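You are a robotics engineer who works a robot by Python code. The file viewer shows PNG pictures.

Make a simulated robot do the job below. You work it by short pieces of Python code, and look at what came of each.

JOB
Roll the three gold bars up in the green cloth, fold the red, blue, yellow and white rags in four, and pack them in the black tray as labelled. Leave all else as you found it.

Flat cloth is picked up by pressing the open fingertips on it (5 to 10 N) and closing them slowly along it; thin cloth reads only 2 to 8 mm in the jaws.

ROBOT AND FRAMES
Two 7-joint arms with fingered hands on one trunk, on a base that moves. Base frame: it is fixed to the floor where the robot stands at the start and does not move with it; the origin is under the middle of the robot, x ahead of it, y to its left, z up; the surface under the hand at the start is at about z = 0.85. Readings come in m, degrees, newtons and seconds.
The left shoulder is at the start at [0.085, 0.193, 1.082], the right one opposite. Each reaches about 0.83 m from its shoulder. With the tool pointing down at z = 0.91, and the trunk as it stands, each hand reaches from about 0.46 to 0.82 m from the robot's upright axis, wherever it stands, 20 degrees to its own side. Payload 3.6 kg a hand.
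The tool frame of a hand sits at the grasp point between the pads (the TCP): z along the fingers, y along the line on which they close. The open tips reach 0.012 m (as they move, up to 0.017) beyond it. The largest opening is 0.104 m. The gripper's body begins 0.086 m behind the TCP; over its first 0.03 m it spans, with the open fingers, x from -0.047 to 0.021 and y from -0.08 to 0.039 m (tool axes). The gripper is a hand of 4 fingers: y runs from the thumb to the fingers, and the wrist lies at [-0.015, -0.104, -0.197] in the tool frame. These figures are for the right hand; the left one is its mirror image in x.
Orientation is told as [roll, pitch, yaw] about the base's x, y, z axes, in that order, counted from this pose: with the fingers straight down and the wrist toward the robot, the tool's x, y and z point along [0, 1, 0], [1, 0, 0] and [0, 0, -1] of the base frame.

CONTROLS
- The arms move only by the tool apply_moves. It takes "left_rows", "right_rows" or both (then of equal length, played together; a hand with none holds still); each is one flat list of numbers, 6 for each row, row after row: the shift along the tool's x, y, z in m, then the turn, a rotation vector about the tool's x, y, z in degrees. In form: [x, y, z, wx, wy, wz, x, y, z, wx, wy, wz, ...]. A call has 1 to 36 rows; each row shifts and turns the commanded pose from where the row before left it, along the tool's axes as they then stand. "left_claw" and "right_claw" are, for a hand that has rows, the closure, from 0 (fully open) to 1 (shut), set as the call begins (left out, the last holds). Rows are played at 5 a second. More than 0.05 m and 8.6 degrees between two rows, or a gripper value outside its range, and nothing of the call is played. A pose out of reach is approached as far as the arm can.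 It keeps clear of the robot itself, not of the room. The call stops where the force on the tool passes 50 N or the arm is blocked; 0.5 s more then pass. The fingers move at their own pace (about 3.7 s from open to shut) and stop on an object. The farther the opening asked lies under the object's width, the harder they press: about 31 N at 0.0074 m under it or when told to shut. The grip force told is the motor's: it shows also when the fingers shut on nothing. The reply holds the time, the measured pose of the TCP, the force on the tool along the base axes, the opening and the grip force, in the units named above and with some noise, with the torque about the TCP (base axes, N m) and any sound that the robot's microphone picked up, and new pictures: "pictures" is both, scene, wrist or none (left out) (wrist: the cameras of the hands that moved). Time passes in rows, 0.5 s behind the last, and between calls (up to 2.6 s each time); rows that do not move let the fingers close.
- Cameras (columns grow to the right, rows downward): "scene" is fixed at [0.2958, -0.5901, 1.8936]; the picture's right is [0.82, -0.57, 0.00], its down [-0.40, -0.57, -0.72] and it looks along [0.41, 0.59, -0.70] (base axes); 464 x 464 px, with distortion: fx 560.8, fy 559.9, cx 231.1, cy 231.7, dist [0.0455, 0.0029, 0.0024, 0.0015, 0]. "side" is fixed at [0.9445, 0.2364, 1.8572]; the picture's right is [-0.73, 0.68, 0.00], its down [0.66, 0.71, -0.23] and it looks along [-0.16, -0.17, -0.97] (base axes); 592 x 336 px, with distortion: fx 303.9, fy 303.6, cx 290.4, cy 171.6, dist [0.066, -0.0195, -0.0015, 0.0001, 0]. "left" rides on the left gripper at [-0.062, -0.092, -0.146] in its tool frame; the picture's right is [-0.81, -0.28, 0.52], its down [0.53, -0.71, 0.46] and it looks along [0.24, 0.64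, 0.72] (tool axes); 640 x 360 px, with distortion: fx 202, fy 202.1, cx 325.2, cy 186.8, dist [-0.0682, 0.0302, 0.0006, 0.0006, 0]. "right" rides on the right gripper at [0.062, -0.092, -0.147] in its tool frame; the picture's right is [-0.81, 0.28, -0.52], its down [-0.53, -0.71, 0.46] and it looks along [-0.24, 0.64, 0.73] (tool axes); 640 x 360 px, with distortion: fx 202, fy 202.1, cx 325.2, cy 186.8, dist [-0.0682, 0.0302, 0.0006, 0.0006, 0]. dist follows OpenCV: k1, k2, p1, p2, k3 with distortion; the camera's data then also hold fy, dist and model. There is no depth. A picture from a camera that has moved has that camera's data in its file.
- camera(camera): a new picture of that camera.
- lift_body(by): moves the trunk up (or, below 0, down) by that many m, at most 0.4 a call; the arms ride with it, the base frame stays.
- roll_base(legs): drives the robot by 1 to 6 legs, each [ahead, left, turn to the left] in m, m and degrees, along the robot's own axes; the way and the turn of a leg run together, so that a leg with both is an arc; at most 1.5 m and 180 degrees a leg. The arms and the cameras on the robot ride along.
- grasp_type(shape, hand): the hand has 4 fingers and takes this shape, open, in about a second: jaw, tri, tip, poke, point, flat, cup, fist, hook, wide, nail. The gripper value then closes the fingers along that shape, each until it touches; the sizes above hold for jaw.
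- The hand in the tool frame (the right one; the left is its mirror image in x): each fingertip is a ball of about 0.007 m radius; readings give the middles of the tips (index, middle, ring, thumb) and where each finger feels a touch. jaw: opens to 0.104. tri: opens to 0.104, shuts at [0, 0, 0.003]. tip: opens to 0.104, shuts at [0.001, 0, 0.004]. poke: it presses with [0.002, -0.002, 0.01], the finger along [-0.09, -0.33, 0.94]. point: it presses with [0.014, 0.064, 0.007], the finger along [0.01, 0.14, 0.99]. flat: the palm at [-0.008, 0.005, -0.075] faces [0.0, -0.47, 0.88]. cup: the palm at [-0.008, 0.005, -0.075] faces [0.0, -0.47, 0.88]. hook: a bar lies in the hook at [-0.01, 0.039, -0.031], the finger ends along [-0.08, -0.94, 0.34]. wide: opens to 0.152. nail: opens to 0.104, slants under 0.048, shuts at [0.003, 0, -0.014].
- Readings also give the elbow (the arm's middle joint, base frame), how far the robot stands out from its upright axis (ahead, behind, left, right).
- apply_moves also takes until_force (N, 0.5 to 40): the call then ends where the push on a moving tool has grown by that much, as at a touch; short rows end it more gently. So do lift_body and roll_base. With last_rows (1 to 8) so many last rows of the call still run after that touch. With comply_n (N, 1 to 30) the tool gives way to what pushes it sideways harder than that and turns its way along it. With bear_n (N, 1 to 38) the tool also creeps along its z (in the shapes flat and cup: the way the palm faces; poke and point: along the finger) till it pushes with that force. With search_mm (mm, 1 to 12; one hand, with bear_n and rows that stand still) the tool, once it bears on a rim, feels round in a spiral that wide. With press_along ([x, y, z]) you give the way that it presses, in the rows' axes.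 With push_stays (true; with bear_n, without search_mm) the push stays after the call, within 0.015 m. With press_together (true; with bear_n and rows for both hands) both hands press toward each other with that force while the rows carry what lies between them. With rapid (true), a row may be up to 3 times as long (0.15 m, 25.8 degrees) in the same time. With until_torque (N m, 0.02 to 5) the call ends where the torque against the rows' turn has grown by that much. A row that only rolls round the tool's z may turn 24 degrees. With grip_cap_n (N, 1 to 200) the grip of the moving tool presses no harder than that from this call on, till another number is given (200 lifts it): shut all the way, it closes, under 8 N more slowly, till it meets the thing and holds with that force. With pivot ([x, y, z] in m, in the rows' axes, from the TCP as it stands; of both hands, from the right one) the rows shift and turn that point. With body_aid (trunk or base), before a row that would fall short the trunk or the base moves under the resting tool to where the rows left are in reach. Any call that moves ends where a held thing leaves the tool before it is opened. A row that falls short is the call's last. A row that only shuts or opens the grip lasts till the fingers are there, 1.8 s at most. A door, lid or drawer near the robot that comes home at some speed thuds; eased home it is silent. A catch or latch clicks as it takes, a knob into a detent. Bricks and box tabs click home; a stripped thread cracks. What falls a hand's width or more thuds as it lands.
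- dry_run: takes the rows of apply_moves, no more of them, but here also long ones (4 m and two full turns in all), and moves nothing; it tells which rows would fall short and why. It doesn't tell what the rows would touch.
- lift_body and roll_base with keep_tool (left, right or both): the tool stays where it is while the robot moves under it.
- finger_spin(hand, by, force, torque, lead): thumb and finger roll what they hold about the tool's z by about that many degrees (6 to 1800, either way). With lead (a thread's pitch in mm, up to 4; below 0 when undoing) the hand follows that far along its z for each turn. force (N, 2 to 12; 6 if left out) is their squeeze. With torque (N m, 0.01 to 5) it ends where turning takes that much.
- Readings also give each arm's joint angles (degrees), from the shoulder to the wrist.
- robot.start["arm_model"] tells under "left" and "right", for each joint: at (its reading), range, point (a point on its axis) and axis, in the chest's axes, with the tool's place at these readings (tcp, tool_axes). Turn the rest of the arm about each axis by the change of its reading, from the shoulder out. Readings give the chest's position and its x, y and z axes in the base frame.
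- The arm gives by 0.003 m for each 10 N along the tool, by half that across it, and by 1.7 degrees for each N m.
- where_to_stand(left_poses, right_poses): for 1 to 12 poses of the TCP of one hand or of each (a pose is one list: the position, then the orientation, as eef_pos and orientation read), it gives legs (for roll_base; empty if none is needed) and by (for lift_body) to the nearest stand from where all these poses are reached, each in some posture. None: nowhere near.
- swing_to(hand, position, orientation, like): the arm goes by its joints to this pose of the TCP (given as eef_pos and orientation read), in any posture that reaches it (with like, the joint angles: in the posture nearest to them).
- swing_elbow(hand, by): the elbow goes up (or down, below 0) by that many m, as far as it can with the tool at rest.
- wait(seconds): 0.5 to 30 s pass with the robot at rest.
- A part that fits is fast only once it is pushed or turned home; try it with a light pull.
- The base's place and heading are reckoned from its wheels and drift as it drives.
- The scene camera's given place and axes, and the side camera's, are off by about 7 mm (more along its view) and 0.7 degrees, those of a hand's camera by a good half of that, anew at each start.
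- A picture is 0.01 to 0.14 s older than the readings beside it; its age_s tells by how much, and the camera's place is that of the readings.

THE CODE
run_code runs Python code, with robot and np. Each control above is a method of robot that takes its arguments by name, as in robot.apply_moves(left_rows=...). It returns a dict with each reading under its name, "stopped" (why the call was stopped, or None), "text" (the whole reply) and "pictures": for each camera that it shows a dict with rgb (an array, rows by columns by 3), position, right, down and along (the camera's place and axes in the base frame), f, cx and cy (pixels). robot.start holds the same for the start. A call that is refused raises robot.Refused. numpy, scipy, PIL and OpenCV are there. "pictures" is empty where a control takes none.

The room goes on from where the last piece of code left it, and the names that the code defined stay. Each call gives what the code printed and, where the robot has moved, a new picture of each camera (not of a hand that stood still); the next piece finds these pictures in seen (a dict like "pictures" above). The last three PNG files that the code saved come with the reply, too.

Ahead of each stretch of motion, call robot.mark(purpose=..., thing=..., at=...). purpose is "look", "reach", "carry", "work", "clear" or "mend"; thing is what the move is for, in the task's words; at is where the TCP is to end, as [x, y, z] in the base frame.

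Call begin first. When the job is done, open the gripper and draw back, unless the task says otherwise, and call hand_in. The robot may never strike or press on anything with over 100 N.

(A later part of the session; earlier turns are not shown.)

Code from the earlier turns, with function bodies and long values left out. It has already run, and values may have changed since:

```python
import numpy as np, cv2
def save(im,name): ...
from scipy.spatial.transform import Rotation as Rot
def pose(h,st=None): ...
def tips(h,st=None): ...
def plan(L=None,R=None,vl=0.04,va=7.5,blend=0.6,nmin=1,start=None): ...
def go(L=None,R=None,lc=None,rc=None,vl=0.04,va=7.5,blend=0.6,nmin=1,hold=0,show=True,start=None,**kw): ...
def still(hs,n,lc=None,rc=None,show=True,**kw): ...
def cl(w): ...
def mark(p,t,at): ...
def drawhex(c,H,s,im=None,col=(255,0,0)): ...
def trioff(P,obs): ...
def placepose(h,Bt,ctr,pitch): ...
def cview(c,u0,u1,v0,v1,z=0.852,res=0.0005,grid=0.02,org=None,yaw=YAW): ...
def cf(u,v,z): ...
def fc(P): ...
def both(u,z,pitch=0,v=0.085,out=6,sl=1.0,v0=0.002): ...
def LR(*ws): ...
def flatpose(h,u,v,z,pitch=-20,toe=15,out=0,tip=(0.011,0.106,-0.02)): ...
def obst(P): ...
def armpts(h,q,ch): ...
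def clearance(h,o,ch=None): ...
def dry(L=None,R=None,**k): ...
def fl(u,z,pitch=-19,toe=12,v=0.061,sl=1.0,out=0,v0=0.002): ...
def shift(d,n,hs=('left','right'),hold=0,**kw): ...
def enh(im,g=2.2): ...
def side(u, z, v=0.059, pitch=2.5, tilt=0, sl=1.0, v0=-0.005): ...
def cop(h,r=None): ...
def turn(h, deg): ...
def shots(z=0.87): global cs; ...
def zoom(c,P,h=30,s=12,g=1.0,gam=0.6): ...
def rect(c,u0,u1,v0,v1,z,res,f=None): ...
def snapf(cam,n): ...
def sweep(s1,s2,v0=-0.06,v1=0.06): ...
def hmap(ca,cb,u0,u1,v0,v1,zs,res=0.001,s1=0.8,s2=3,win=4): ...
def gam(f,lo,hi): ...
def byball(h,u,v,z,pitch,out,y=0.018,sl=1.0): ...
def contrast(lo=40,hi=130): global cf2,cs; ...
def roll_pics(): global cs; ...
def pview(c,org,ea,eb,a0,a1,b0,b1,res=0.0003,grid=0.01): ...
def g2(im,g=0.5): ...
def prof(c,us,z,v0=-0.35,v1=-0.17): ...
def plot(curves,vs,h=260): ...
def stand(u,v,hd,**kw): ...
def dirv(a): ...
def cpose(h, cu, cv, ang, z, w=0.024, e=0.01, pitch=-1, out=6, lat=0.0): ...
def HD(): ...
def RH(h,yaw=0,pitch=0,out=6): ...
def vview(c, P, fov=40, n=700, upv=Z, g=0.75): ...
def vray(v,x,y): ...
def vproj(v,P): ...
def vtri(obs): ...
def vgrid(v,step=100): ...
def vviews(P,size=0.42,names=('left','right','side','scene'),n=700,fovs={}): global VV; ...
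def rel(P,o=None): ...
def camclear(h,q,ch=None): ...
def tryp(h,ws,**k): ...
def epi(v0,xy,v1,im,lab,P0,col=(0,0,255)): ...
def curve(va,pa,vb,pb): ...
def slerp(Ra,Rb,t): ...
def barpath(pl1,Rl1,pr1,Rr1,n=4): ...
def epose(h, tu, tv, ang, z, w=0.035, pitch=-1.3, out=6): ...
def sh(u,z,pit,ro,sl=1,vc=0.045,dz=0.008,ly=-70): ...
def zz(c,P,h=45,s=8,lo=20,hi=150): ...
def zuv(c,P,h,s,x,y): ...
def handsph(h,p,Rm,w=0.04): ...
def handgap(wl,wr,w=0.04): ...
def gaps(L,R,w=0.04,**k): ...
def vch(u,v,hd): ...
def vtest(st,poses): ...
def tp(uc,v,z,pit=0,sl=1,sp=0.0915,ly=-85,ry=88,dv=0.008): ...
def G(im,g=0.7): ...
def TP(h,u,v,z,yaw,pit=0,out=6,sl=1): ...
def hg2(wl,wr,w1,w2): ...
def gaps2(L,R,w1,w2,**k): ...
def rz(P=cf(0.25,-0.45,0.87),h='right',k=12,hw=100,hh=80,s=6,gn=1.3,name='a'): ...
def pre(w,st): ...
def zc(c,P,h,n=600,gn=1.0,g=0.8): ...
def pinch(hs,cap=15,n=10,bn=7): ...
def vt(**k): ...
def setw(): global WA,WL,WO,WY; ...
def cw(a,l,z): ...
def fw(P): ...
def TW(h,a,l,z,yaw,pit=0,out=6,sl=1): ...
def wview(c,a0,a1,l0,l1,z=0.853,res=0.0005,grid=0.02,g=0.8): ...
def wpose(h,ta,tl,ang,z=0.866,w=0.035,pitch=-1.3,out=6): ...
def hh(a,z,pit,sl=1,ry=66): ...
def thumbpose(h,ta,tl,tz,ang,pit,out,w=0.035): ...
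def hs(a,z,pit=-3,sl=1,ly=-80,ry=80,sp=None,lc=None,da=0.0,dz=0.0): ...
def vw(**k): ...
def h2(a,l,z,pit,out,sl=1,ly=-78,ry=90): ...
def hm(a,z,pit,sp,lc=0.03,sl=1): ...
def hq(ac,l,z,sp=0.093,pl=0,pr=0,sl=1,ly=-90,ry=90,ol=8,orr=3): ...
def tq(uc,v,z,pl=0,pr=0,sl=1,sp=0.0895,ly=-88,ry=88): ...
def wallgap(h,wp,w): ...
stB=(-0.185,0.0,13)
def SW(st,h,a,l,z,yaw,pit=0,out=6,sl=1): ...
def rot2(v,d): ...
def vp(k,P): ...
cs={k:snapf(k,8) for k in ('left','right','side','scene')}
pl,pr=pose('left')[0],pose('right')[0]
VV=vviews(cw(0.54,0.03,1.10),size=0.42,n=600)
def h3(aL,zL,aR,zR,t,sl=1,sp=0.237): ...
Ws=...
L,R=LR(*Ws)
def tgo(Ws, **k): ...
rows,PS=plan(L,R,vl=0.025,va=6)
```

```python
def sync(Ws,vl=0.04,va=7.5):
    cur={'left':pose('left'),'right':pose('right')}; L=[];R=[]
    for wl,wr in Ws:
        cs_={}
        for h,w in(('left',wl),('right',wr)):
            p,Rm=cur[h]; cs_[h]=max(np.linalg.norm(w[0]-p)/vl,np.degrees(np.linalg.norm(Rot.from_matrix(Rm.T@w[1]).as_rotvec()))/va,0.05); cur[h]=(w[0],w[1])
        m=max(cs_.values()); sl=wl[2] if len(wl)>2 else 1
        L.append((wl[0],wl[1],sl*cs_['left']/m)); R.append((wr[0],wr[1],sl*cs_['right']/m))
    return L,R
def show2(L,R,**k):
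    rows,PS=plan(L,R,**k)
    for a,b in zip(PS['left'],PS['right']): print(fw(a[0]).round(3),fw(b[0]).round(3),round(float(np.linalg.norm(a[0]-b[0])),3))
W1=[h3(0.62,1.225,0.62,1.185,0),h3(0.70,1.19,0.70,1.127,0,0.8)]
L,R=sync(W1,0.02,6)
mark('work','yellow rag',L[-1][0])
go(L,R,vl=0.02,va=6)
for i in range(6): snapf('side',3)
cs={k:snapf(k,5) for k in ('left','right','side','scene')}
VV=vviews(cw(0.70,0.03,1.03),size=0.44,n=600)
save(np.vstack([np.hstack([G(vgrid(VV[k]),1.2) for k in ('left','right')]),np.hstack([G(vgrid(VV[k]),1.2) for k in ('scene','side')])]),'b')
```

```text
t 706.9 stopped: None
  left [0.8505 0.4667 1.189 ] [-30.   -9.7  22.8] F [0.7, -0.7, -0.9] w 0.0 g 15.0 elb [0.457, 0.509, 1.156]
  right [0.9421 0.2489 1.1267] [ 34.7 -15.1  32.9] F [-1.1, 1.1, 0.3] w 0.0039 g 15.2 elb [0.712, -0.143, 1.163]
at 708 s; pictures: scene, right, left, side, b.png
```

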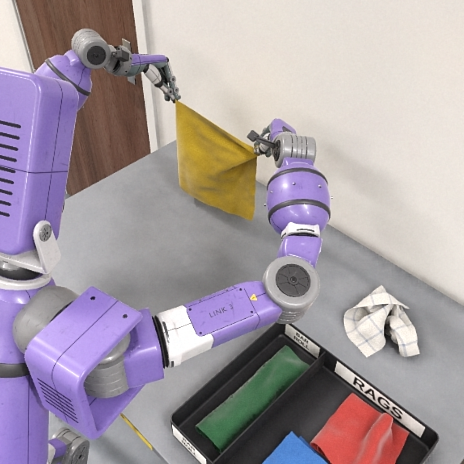

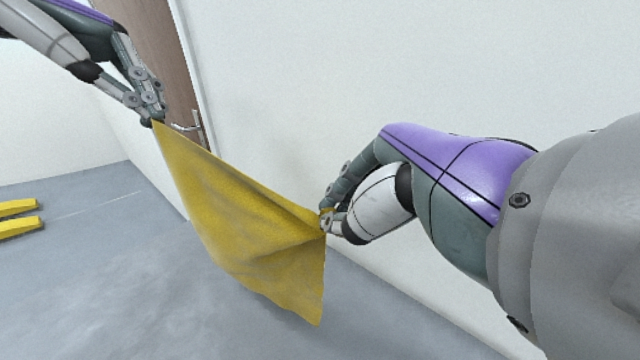

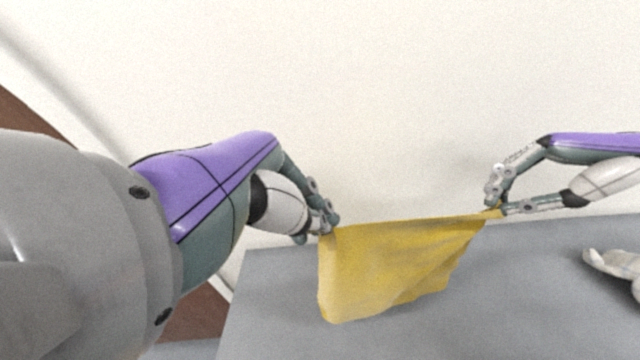

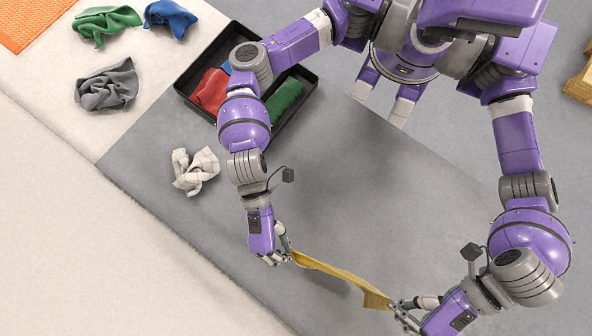

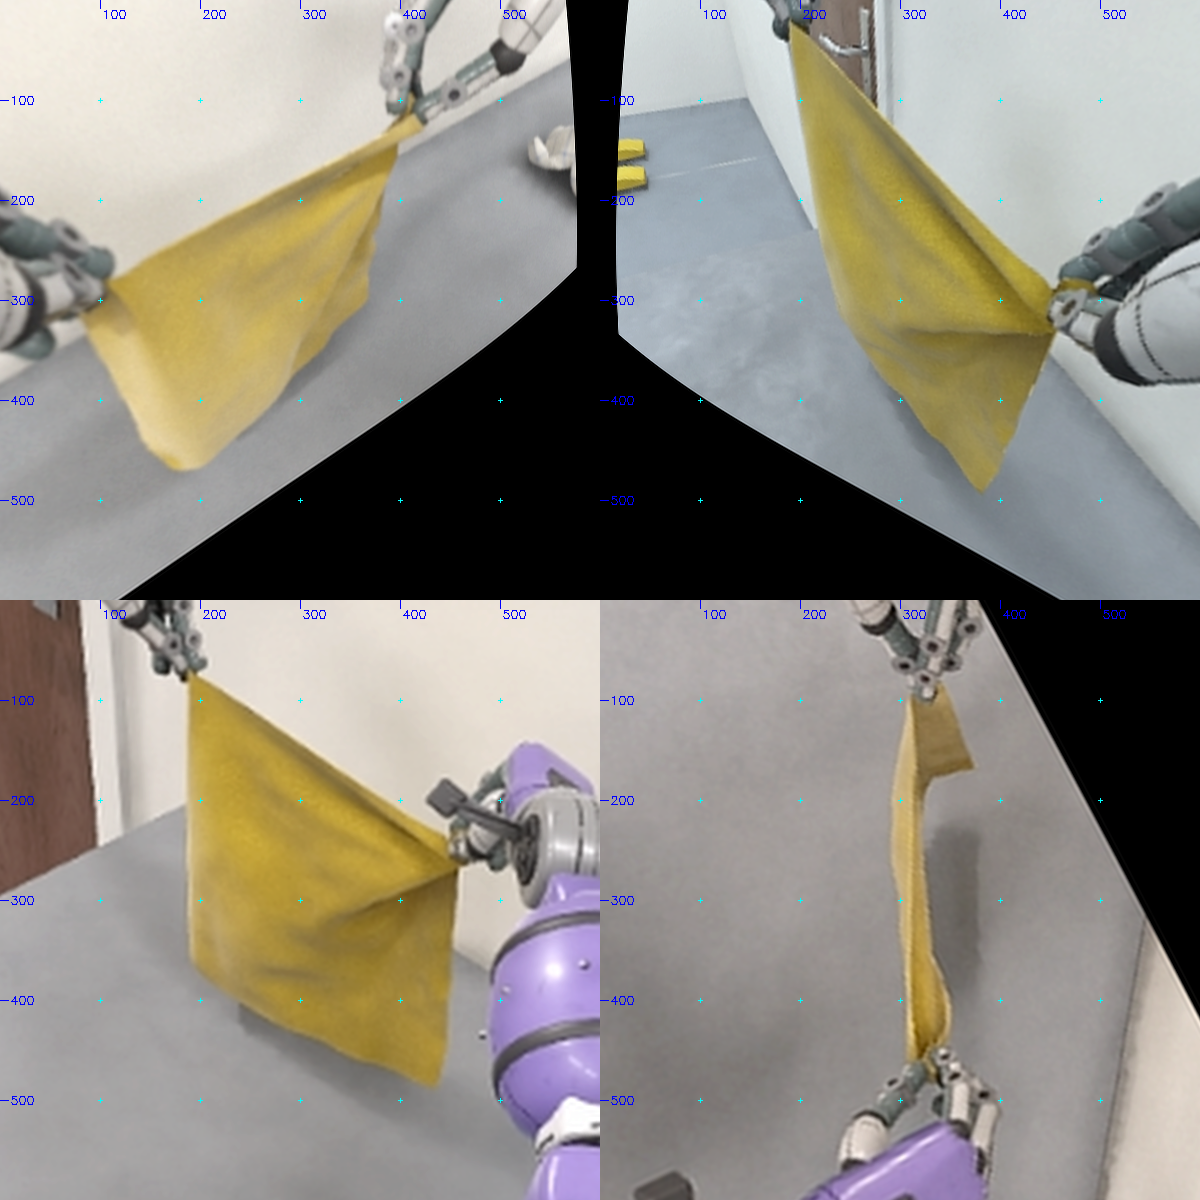

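```python
print('B',vw(left=(368,298),right=(383,492)),'D',vw(side=(373,168),left=(180,462)))
sp=0.233
W2=[h3(0.718,1.160,0.718,1.097,0.03,1,sp),h3(0.695,1.135,0.695,1.072,0.1,1,sp),h3(0.60,1.055,0.605,0.995,0.45,1,sp),h3(0.51,0.975,0.525,0.925,0.8,1,sp),h3(0.445,0.915,0.476,0.893,0.95,1,sp),h3(0.412,0.89,0.461,0.882,1,0.7,sp),h3(0.402,0.876,0.458,0.868,1,0.6,sp)]
L,R=sync(W2,0.025,6)
show2(L,R,vl=0.025,va=6)
mark('work','yellow rag',L[-1][0])
go(L,R,vl=0.025,va=6)
cs={k:snapf(k,5) for k in ('left','right','side','scene')}
save(np.hstack([wview(cs[k],0.36,0.76,-0.16,0.22,res=0.0006) for k in ('side','scene')]),'a')
save(np.hstack([zc(cs['right'],pose('right')[0],50),zc(cs['left'],pose('right')[0],50),zc(cs['left'],pose('left')[0],50)]),'b')
```

```text
B (array([ 0.702, -0.081,  0.895]), [0.0015, 0.0015]) D (array([0.76 , 0.175, 0.823]), [0.0157, 0.0157])
[0.701 0.147 1.188] [ 0.701 -0.089  1.125] 0.244
[0.707 0.147 1.178] [ 0.707 -0.088  1.115] 0.243
[0.711 0.147 1.16 ] [ 0.711 -0.087  1.097] 0.242
[0.7   0.147 1.141] [ 0.7   -0.087  1.078] 0.241
[0.682 0.146 1.125] [ 0.683 -0.087  1.062] 0.241
[0.664 0.147 1.109] [ 0.665 -0.087  1.047] 0.241
[0.645 0.147 1.093] [ 0.647 -0.086  1.031] 0.241
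[0.626 0.146 1.077] [ 0.63  -0.087  1.016] 0.241
[0.607 0.146 1.061] [ 0.612 -0.087  1.001] 0.241
[0.589 0.146 1.045] [ 0.595 -0.087  0.986] 0.24
[0.57  0.146 1.029] [ 0.579 -0.087  0.972] 0.24
[0.552 0.146 1.012] [ 0.562 -0.087  0.958] 0.24
[0.534 0.146 0.996] [ 0.546 -0.086  0.943] 0.239
[0.515 0.146 0.98 ] [ 0.53  -0.086  0.93 ] 0.239
[0.497 0.146 0.963] [ 0.515 -0.086  0.919] 0.238
[0.479 0.146 0.946] [ 0.502 -0.087  0.91 ] 0.237
[0.461 0.147 0.93 ] [ 0.488 -0.086  0.901] 0.236
[0.444 0.147 0.915] [ 0.477 -0.087  0.893] 0.236
[0.43  0.147 0.904] [ 0.469 -0.086  0.888] 0.237
[0.417 0.147 0.893] [ 0.463 -0.086  0.883] 0.238
[0.407 0.146 0.882] [ 0.46  -0.086  0.874] 0.239
[0.403 0.146 0.877] [ 0.458 -0.086  0.869] 0.24
[0.402 0.146 0.876] [ 0.458 -0.086  0.868] 0.24
t 713.1 stopped: None
  left [0.5751 0.3506 0.8759] [-27.2 -16.1  -2.4] F [0.4, 0.0, 0.8] w 0.0 g 15.3 elb [0.172, 0.562, 1.083]
  right [0.7164 0.158  0.8696] [ 7.1 -2.8 28. ] F [-1.6, 0.8, 2.1] w 0.003 g 14.9 elb [0.682, -0.214, 1.09]
at 714 s; pictures: scene, right, left, side, a.png, b.png
```

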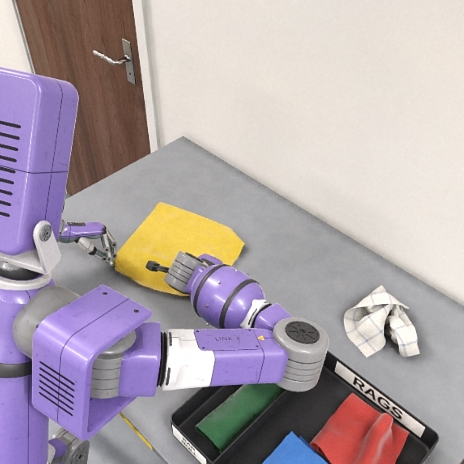

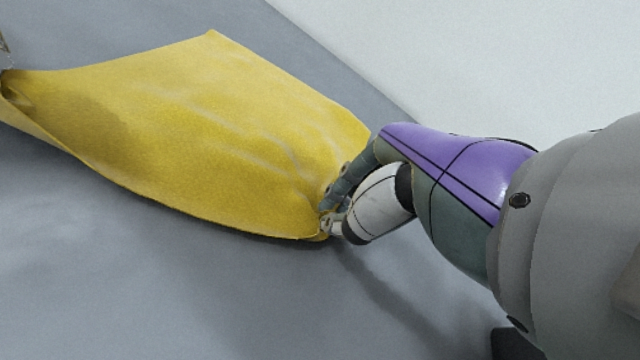

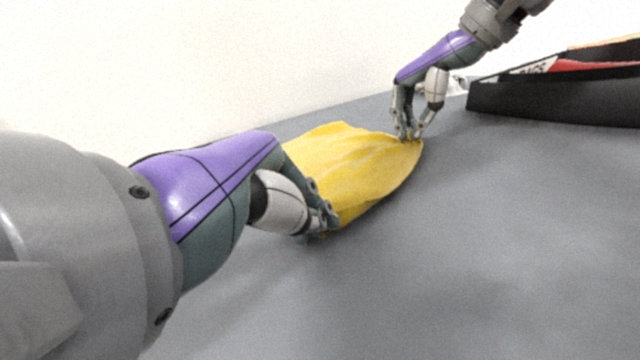

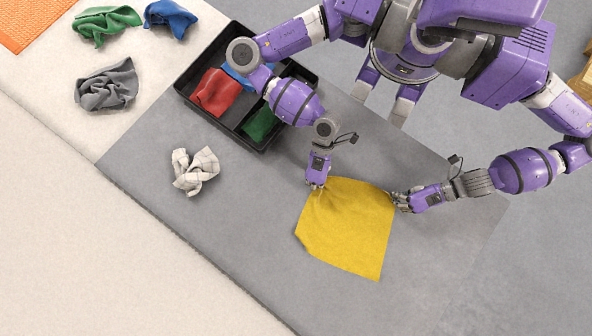

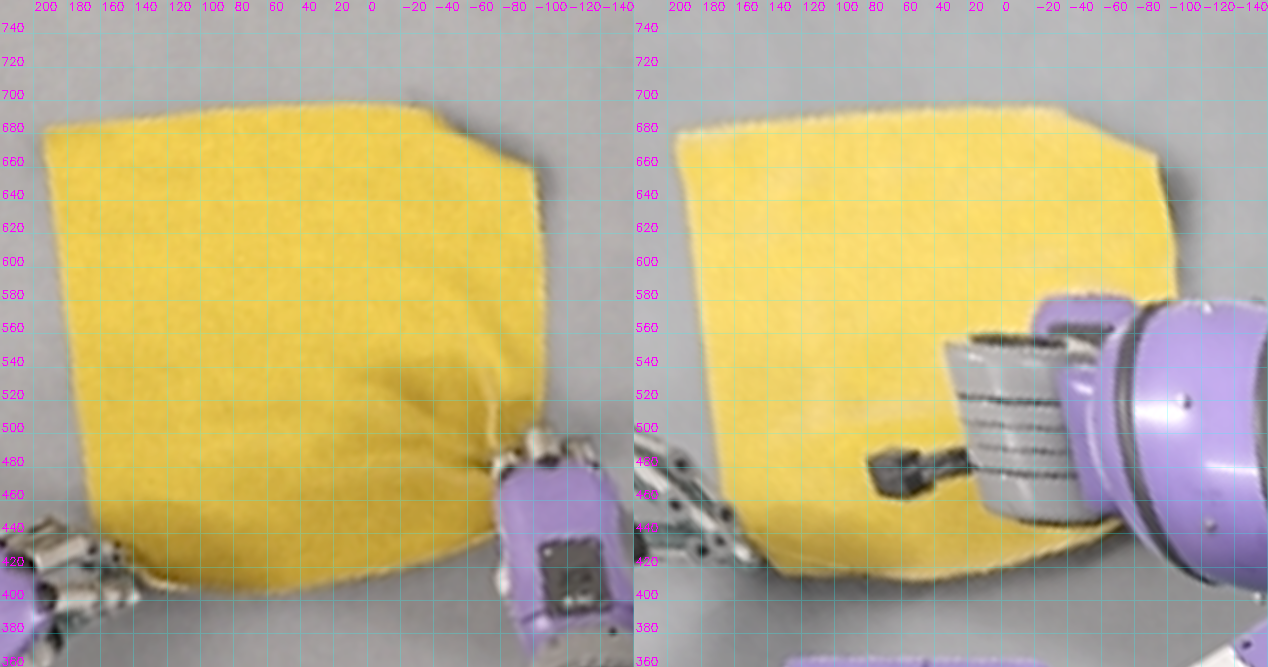

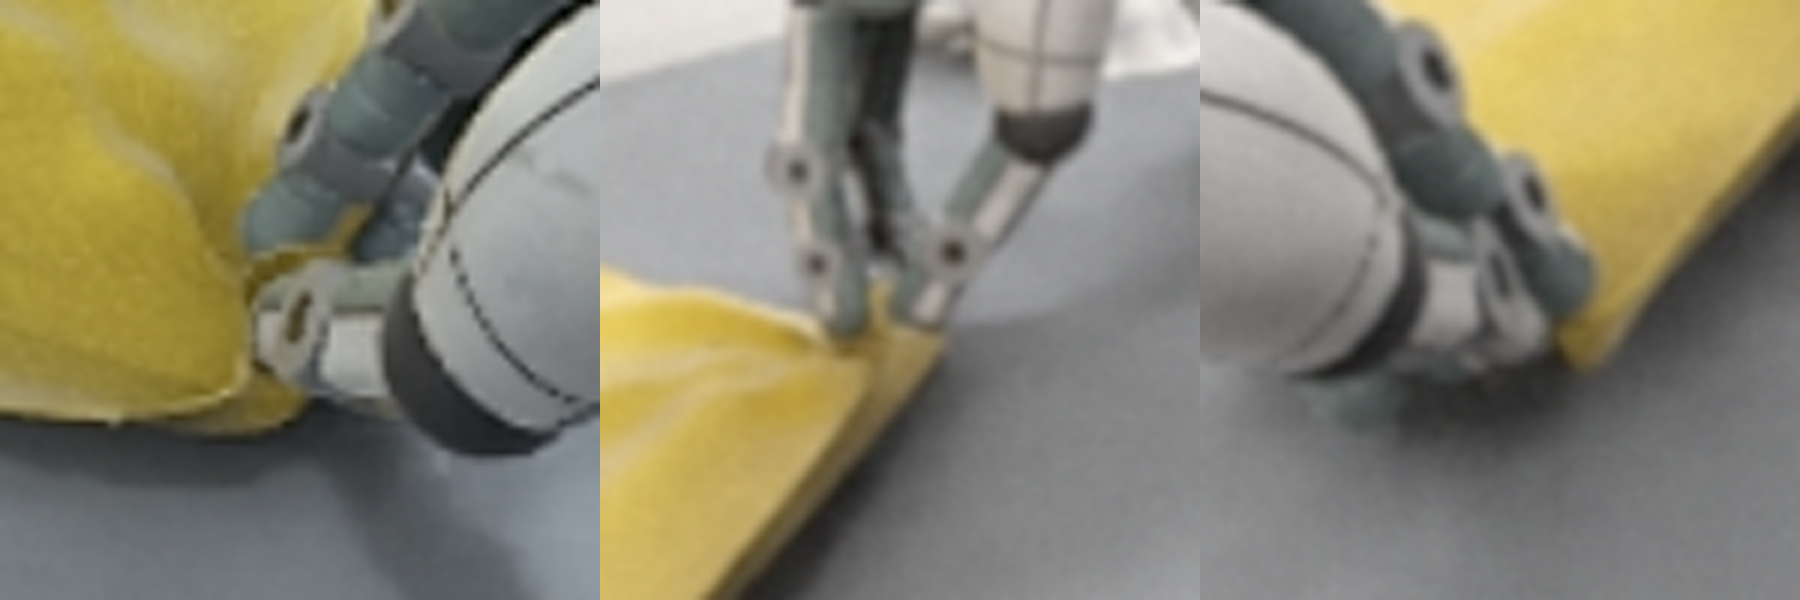

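```python
cs={k:snapf(k,10) for k in ('left','right','side','scene')}
f=cs['right']['f32'][40:270,0:360]; save(G(np.clip(cv2.resize(f,None,fx=4.5,fy=4.5,interpolation=cv2.INTER_CUBIC),0,255),0.8),'a')
f=cs['left']['f32'][100:260,280:460]; save(G(np.clip(cv2.resize(f,None,fx=6,fy=6,interpolation=cv2.INTER_CUBIC),0,255),1.2),'b')
print(fw(cs['left']['position']),fw(cs['right']['position']),[fw(t).round(3) for t in tips('right')],[fw(t).round(3) for t in tips('left')])
```

```text
[0.2858 0.2125 1.0012] [ 0.3508 -0.0514  1.0137] [array([ 0.467, -0.077,  0.866]), array([ 0.469, -0.095,  0.863]), array([ 0.463, -0.112,  0.866]), array([ 0.453, -0.086,  0.867])] [array([0.399, 0.138, 0.876]), array([0.41 , 0.151, 0.866]), array([0.414, 0.167, 0.864]), array([0.404, 0.146, 0.872])]
at 714 s; pictures: a.png, b.png
```

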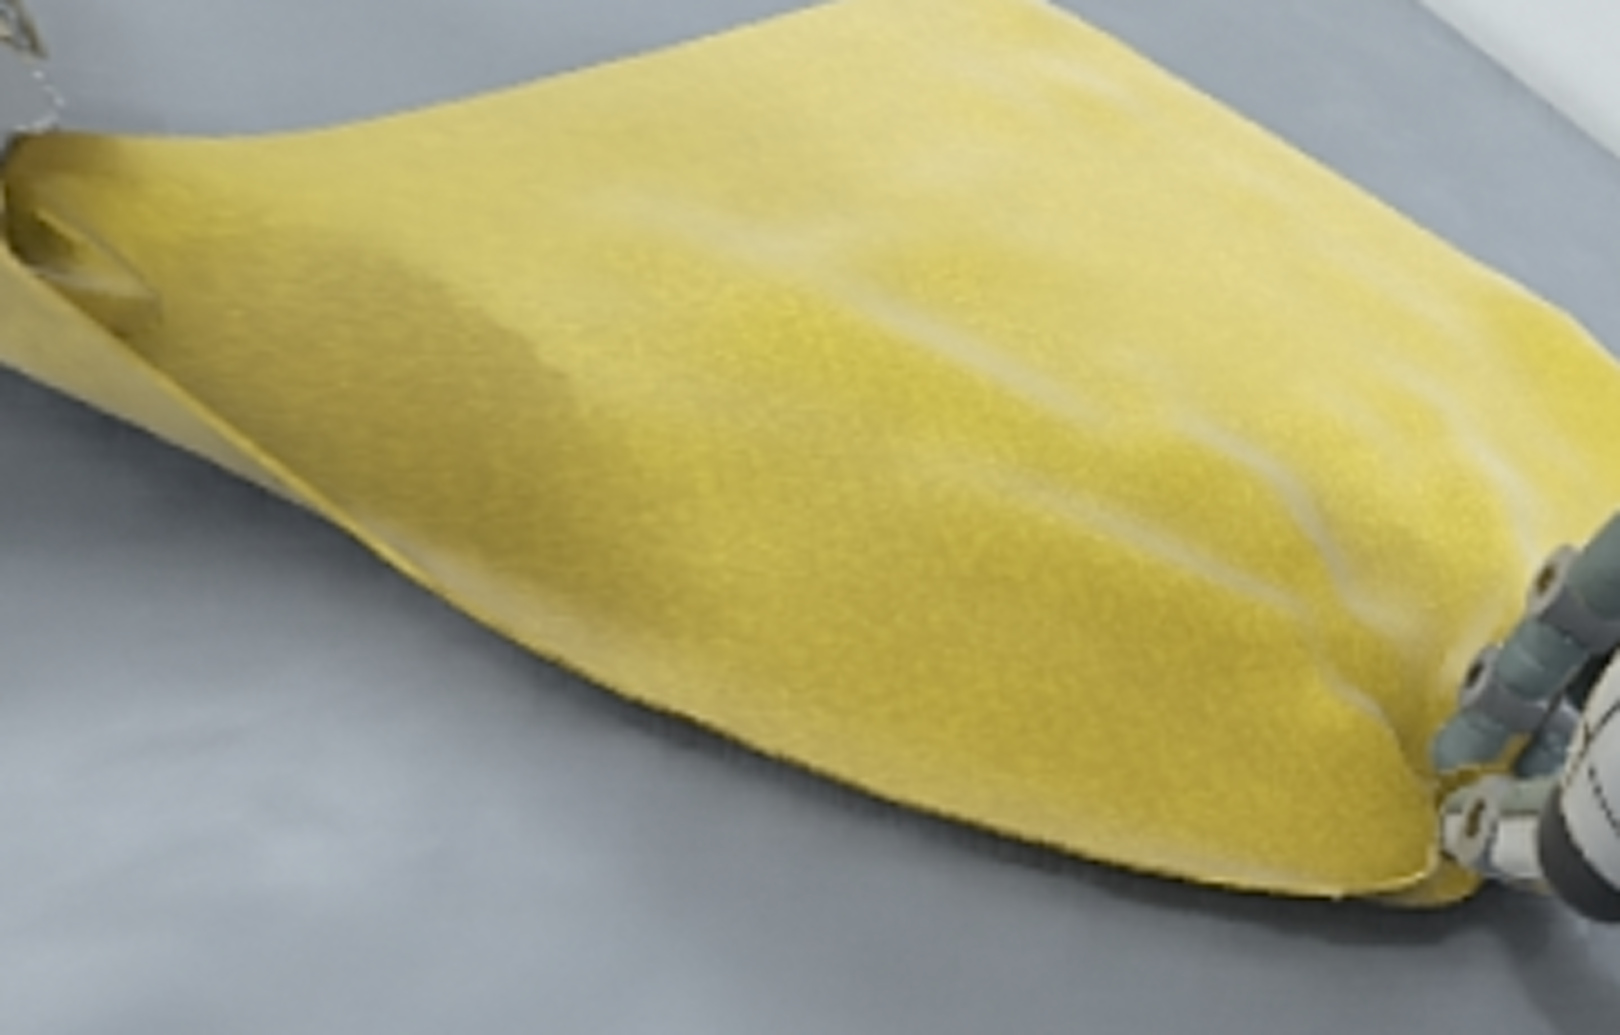

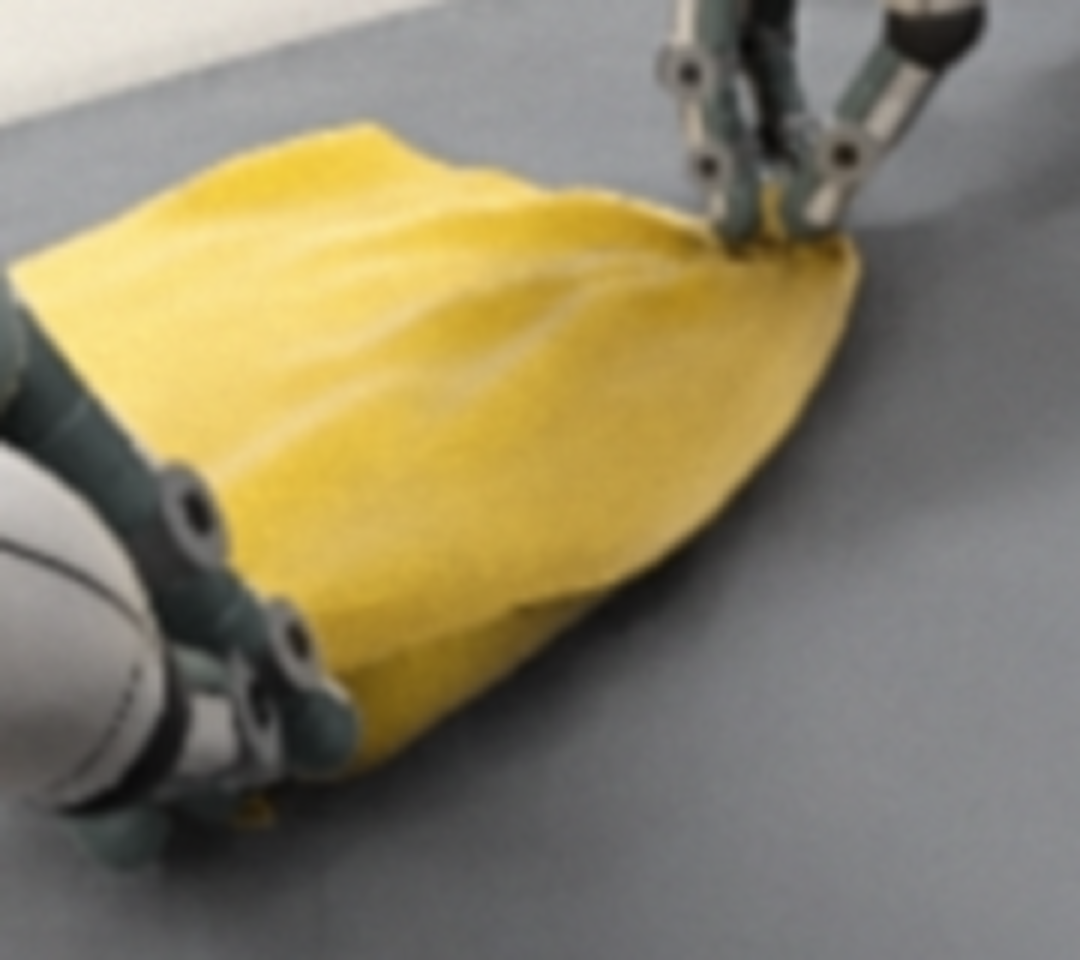

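```python
mark('clear','yellow rag',cw(0.437,-0.088,0.863))
still(('right',),2,bear_n=4,show=False)
shift(-0.021*WA-0.002*WL,8,hs=('right',),right_claw=cl(0.044),bear_n=4)
cs={k:snapf(k,5) for k in ('left','right')}
save(np.hstack([zc(cs['right'],pose('right')[0],60,n=800),zc(cs['left'],pose('right')[0],50,n=800,g=1.2)]),'b')
print([fw(t).round(3) for t in tips('right')])
```

```text
t 717.0 stopped: None
  right [0.6976 0.149  0.864 ] [ 7.1 -2.8 28.1] F [-0.2, 0.1, 2.4] w 0.0437 g 0.1 elb [0.677, -0.22, 1.084]
[array([ 0.464, -0.078,  0.862]), array([ 0.467, -0.094,  0.861]), array([ 0.469, -0.112,  0.862]), array([ 0.406, -0.089,  0.859])]
at 717 s; pictures: scene, right, side, b.png
```

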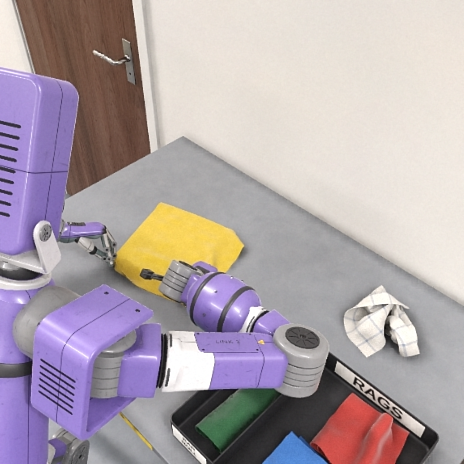

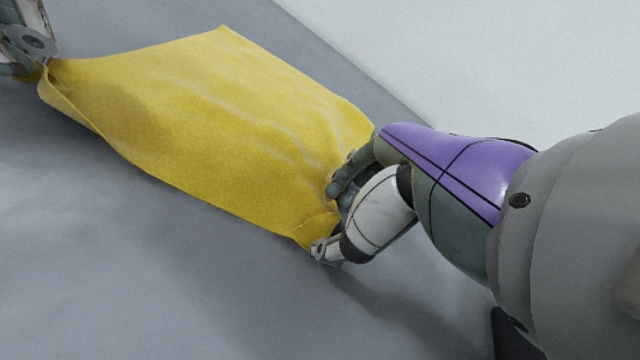

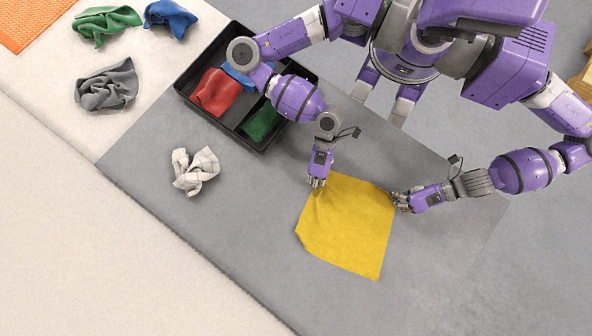

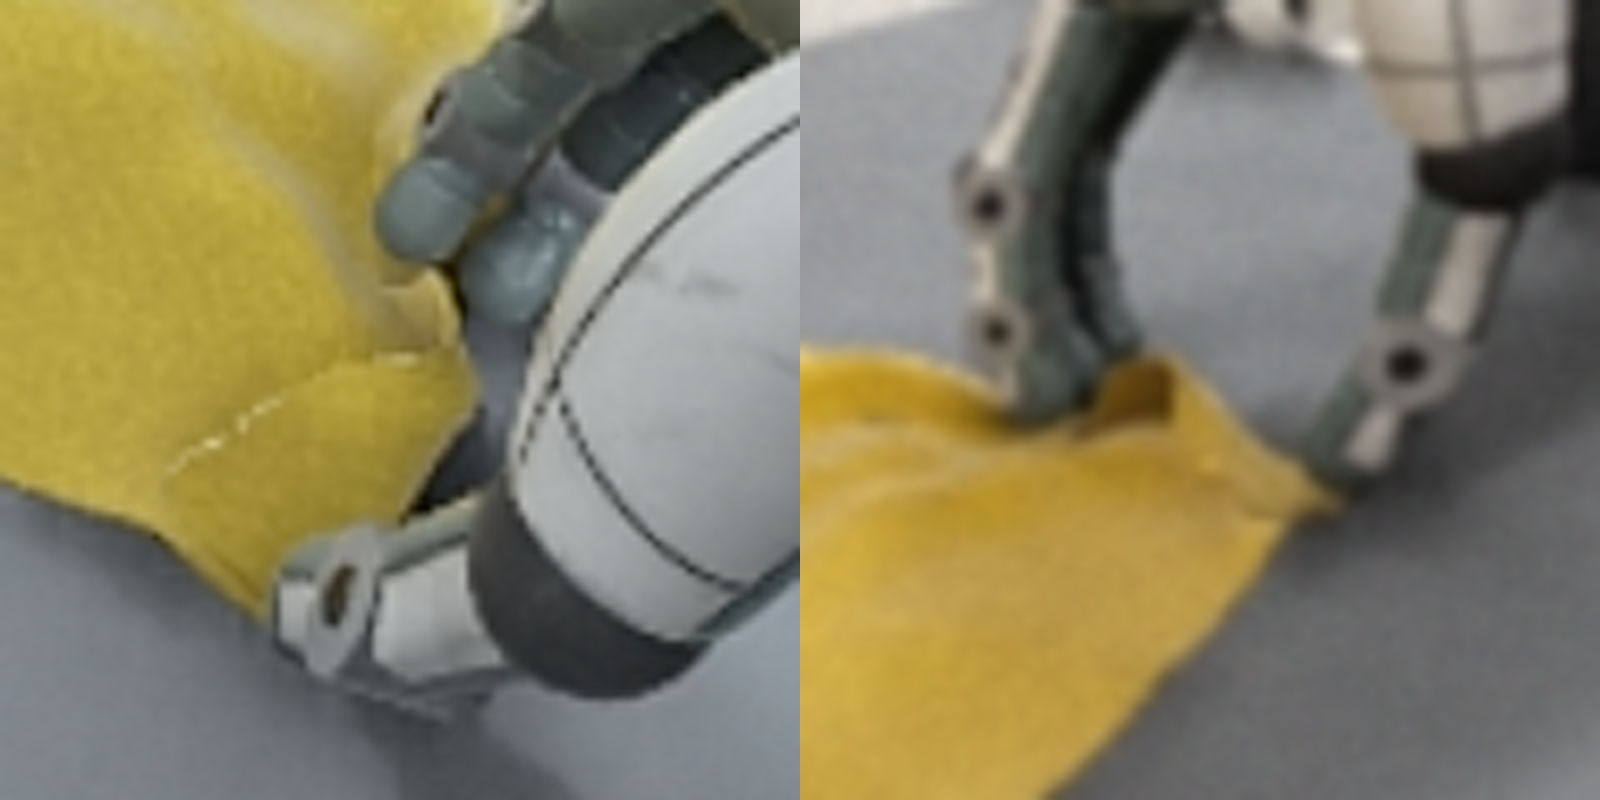

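```python
cs={k:snapf(k,12) for k in ('left','right','side','scene')}
save(np.hstack([wview(cs['right'],0.37,0.53,-0.14,0.02,z=0.856,res=0.0002,grid=0.01,g=1.0),wview(cs['side'],0.37,0.53,-0.14,0.02,z=0.856,res=0.0002,grid=0.01,g=1.3)]),'a')
VV=vviews(cw(0.43,-0.07,0.858),size=0.12,n=800,names=('left','right'))
save(np.hstack([G(vgrid(VV[k]),1.5) for k in ('left','right')]),'b')
```

```text
at 717 s; pictures: a.png, b.png
```

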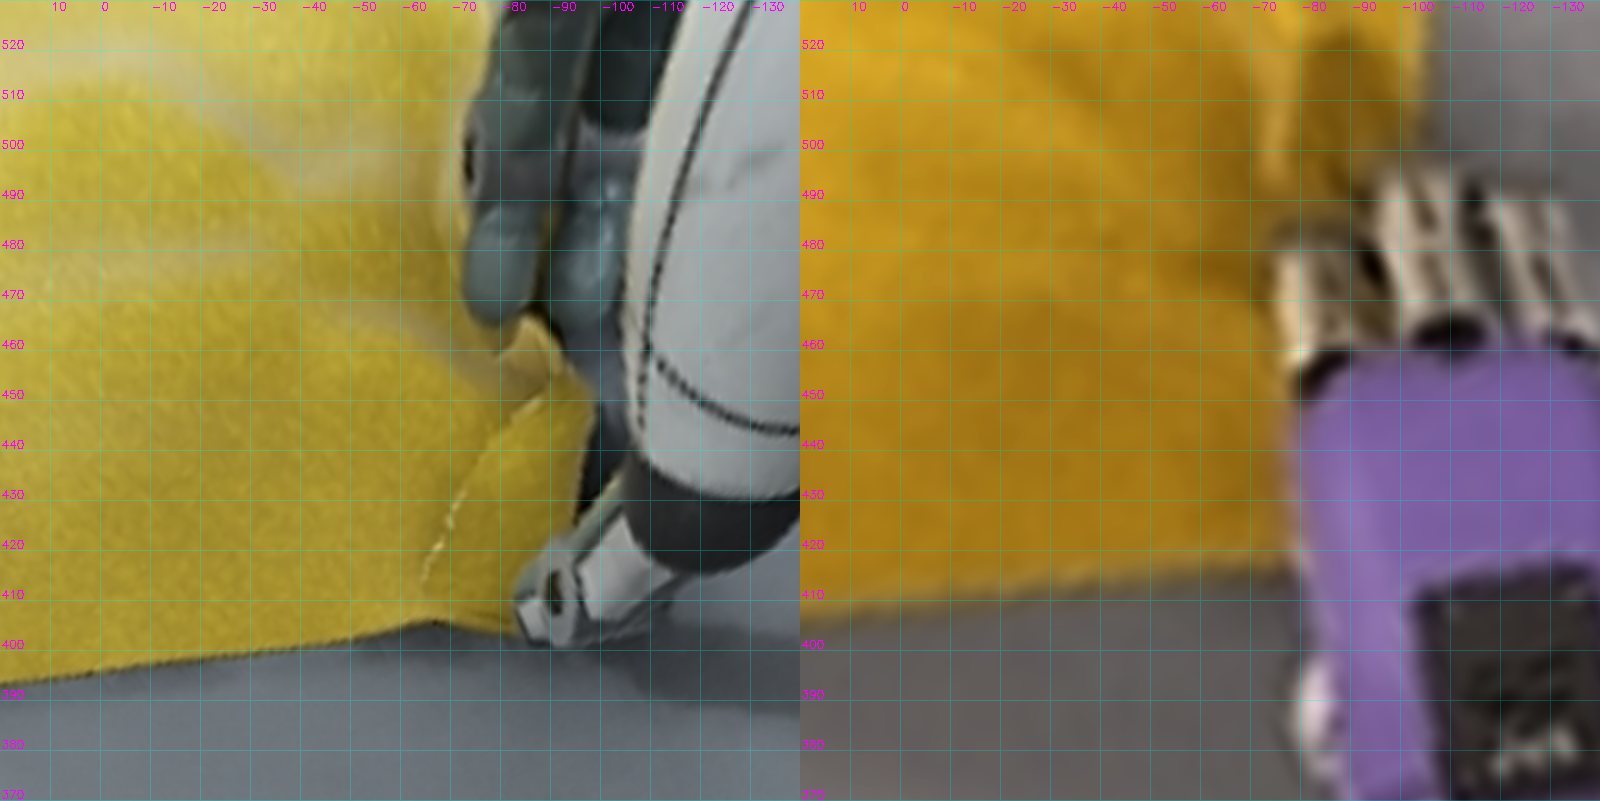

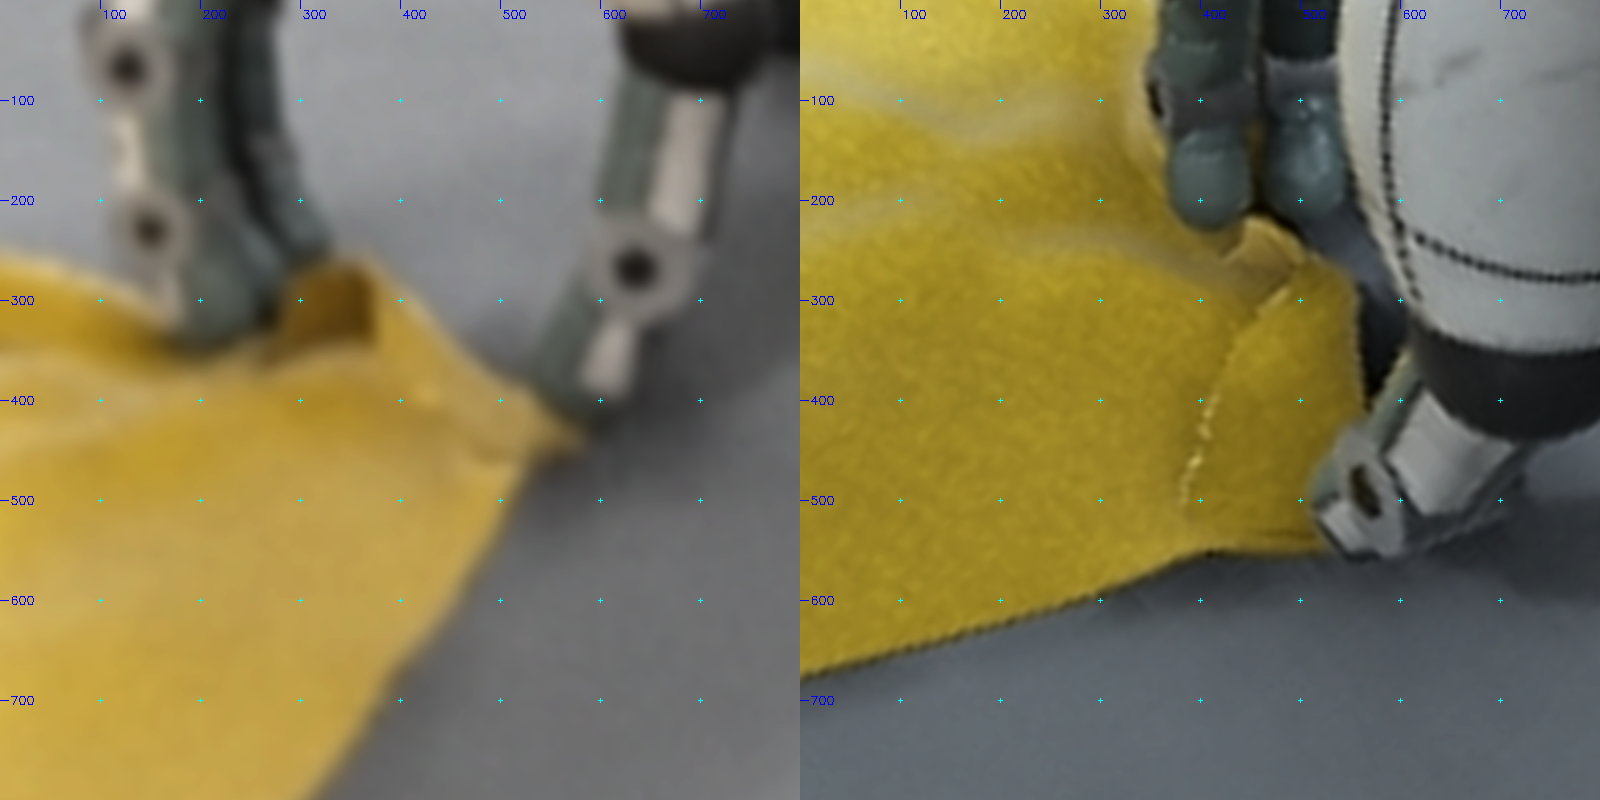

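```python
p,Rm=pose('right')
mark('clear','yellow rag',cw(0.45,-0.115,0.90))
go(R=[(p-0.014*WL+[0,0,0.001],Rm,0.5),(p-0.026*WL+[0,0,0.015],Rm,1),(p-0.026*WL+0.015*WA+[0,0,0.04],Rm,1)],vl=0.02,rc=cl(0.035))
cs={k:snapf(k,8) for k in ('left','right','side','scene')}
save(np.hstack([wview(cs['right'],0.37,0.53,-0.14,0.02,z=0.856,res=0.0002,grid=0.01,g=1.0),zc(cs['left'],cw(0.43,-0.08,0.86),40,n=800,g=1.3)]),'a')
```

```text
t 718.7 stopped: stopped in row 6 (right hand): the held thing left the tool; the commanded pose is now the measured one
  right [0.7202 0.1305 0.9012] [ 7.1 -2.8 28. ] F [-0.8, 0.2, 0.4] w 0.0329 g 0.1 elb [0.669, -0.245, 1.108]
Traceback (most recent call last):
  File "code266", line 5, in <module>
    save(np.hstack([wview(cs['right'],0.37,0.53,-0.14,0.02,z=0.856,res=0.0002,grid=0.01,g=1.0),zc(cs['left'],cw(0.43,-0.08,0.86),40,n=800,g=1.3)]),'a')
         ~~~~~~~~~^^^^^^^^^^^^^^^^^^^^^^^^^^^^^^^^^^^^^^^^^^^^^^^^^^^^^^^^^^^^^^^^^^^^^^^^^^^^^^^^^^^^^^^^^^^^^^^^^^^^^^^^^^^^^^^^^^^^^^^^^^^^^^^^
ValueError: all the input array dimensions except for the concatenation axis must match exactly, but along dimension 0, the array at index 0 has size 801 and the array at index 1 has size 800
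at 719 s; pictures: scene, right, side
```

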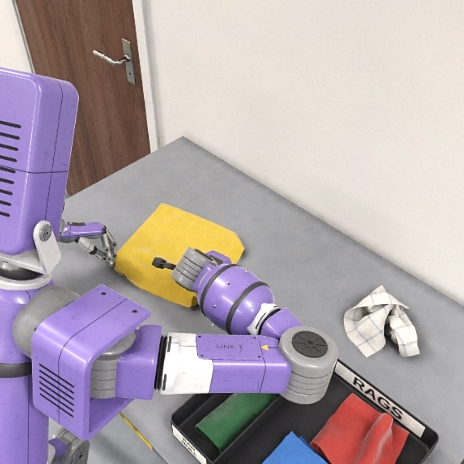

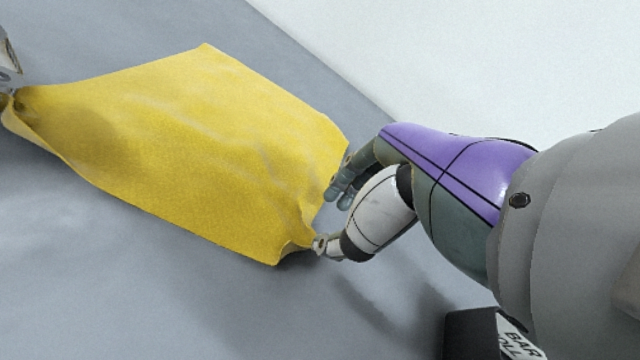

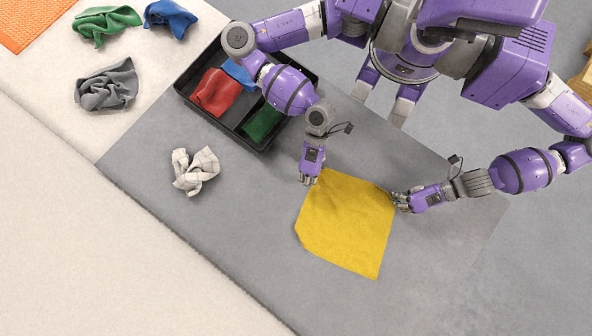

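```python
def hs_(ims):
    H=max(i.shape[0] for i in ims); return np.hstack([np.pad(i,((0,H-i.shape[0]),(0,0),(0,0))) for i in ims])
save(hs_([wview(cs['right'],0.37,0.53,-0.14,0.02,z=0.856,res=0.0002,grid=0.01,g=1.0),zc(cs['left'],cw(0.43,-0.08,0.86),40,n=800,g=1.3)]),'a')
save(hs_([wview(cs[k],0.36,0.76,-0.16,0.22,res=0.0006,g=1.1) for k in ('side','scene','right')]),'b')
```

```text
at 719 s; pictures: a.png, b.png
```

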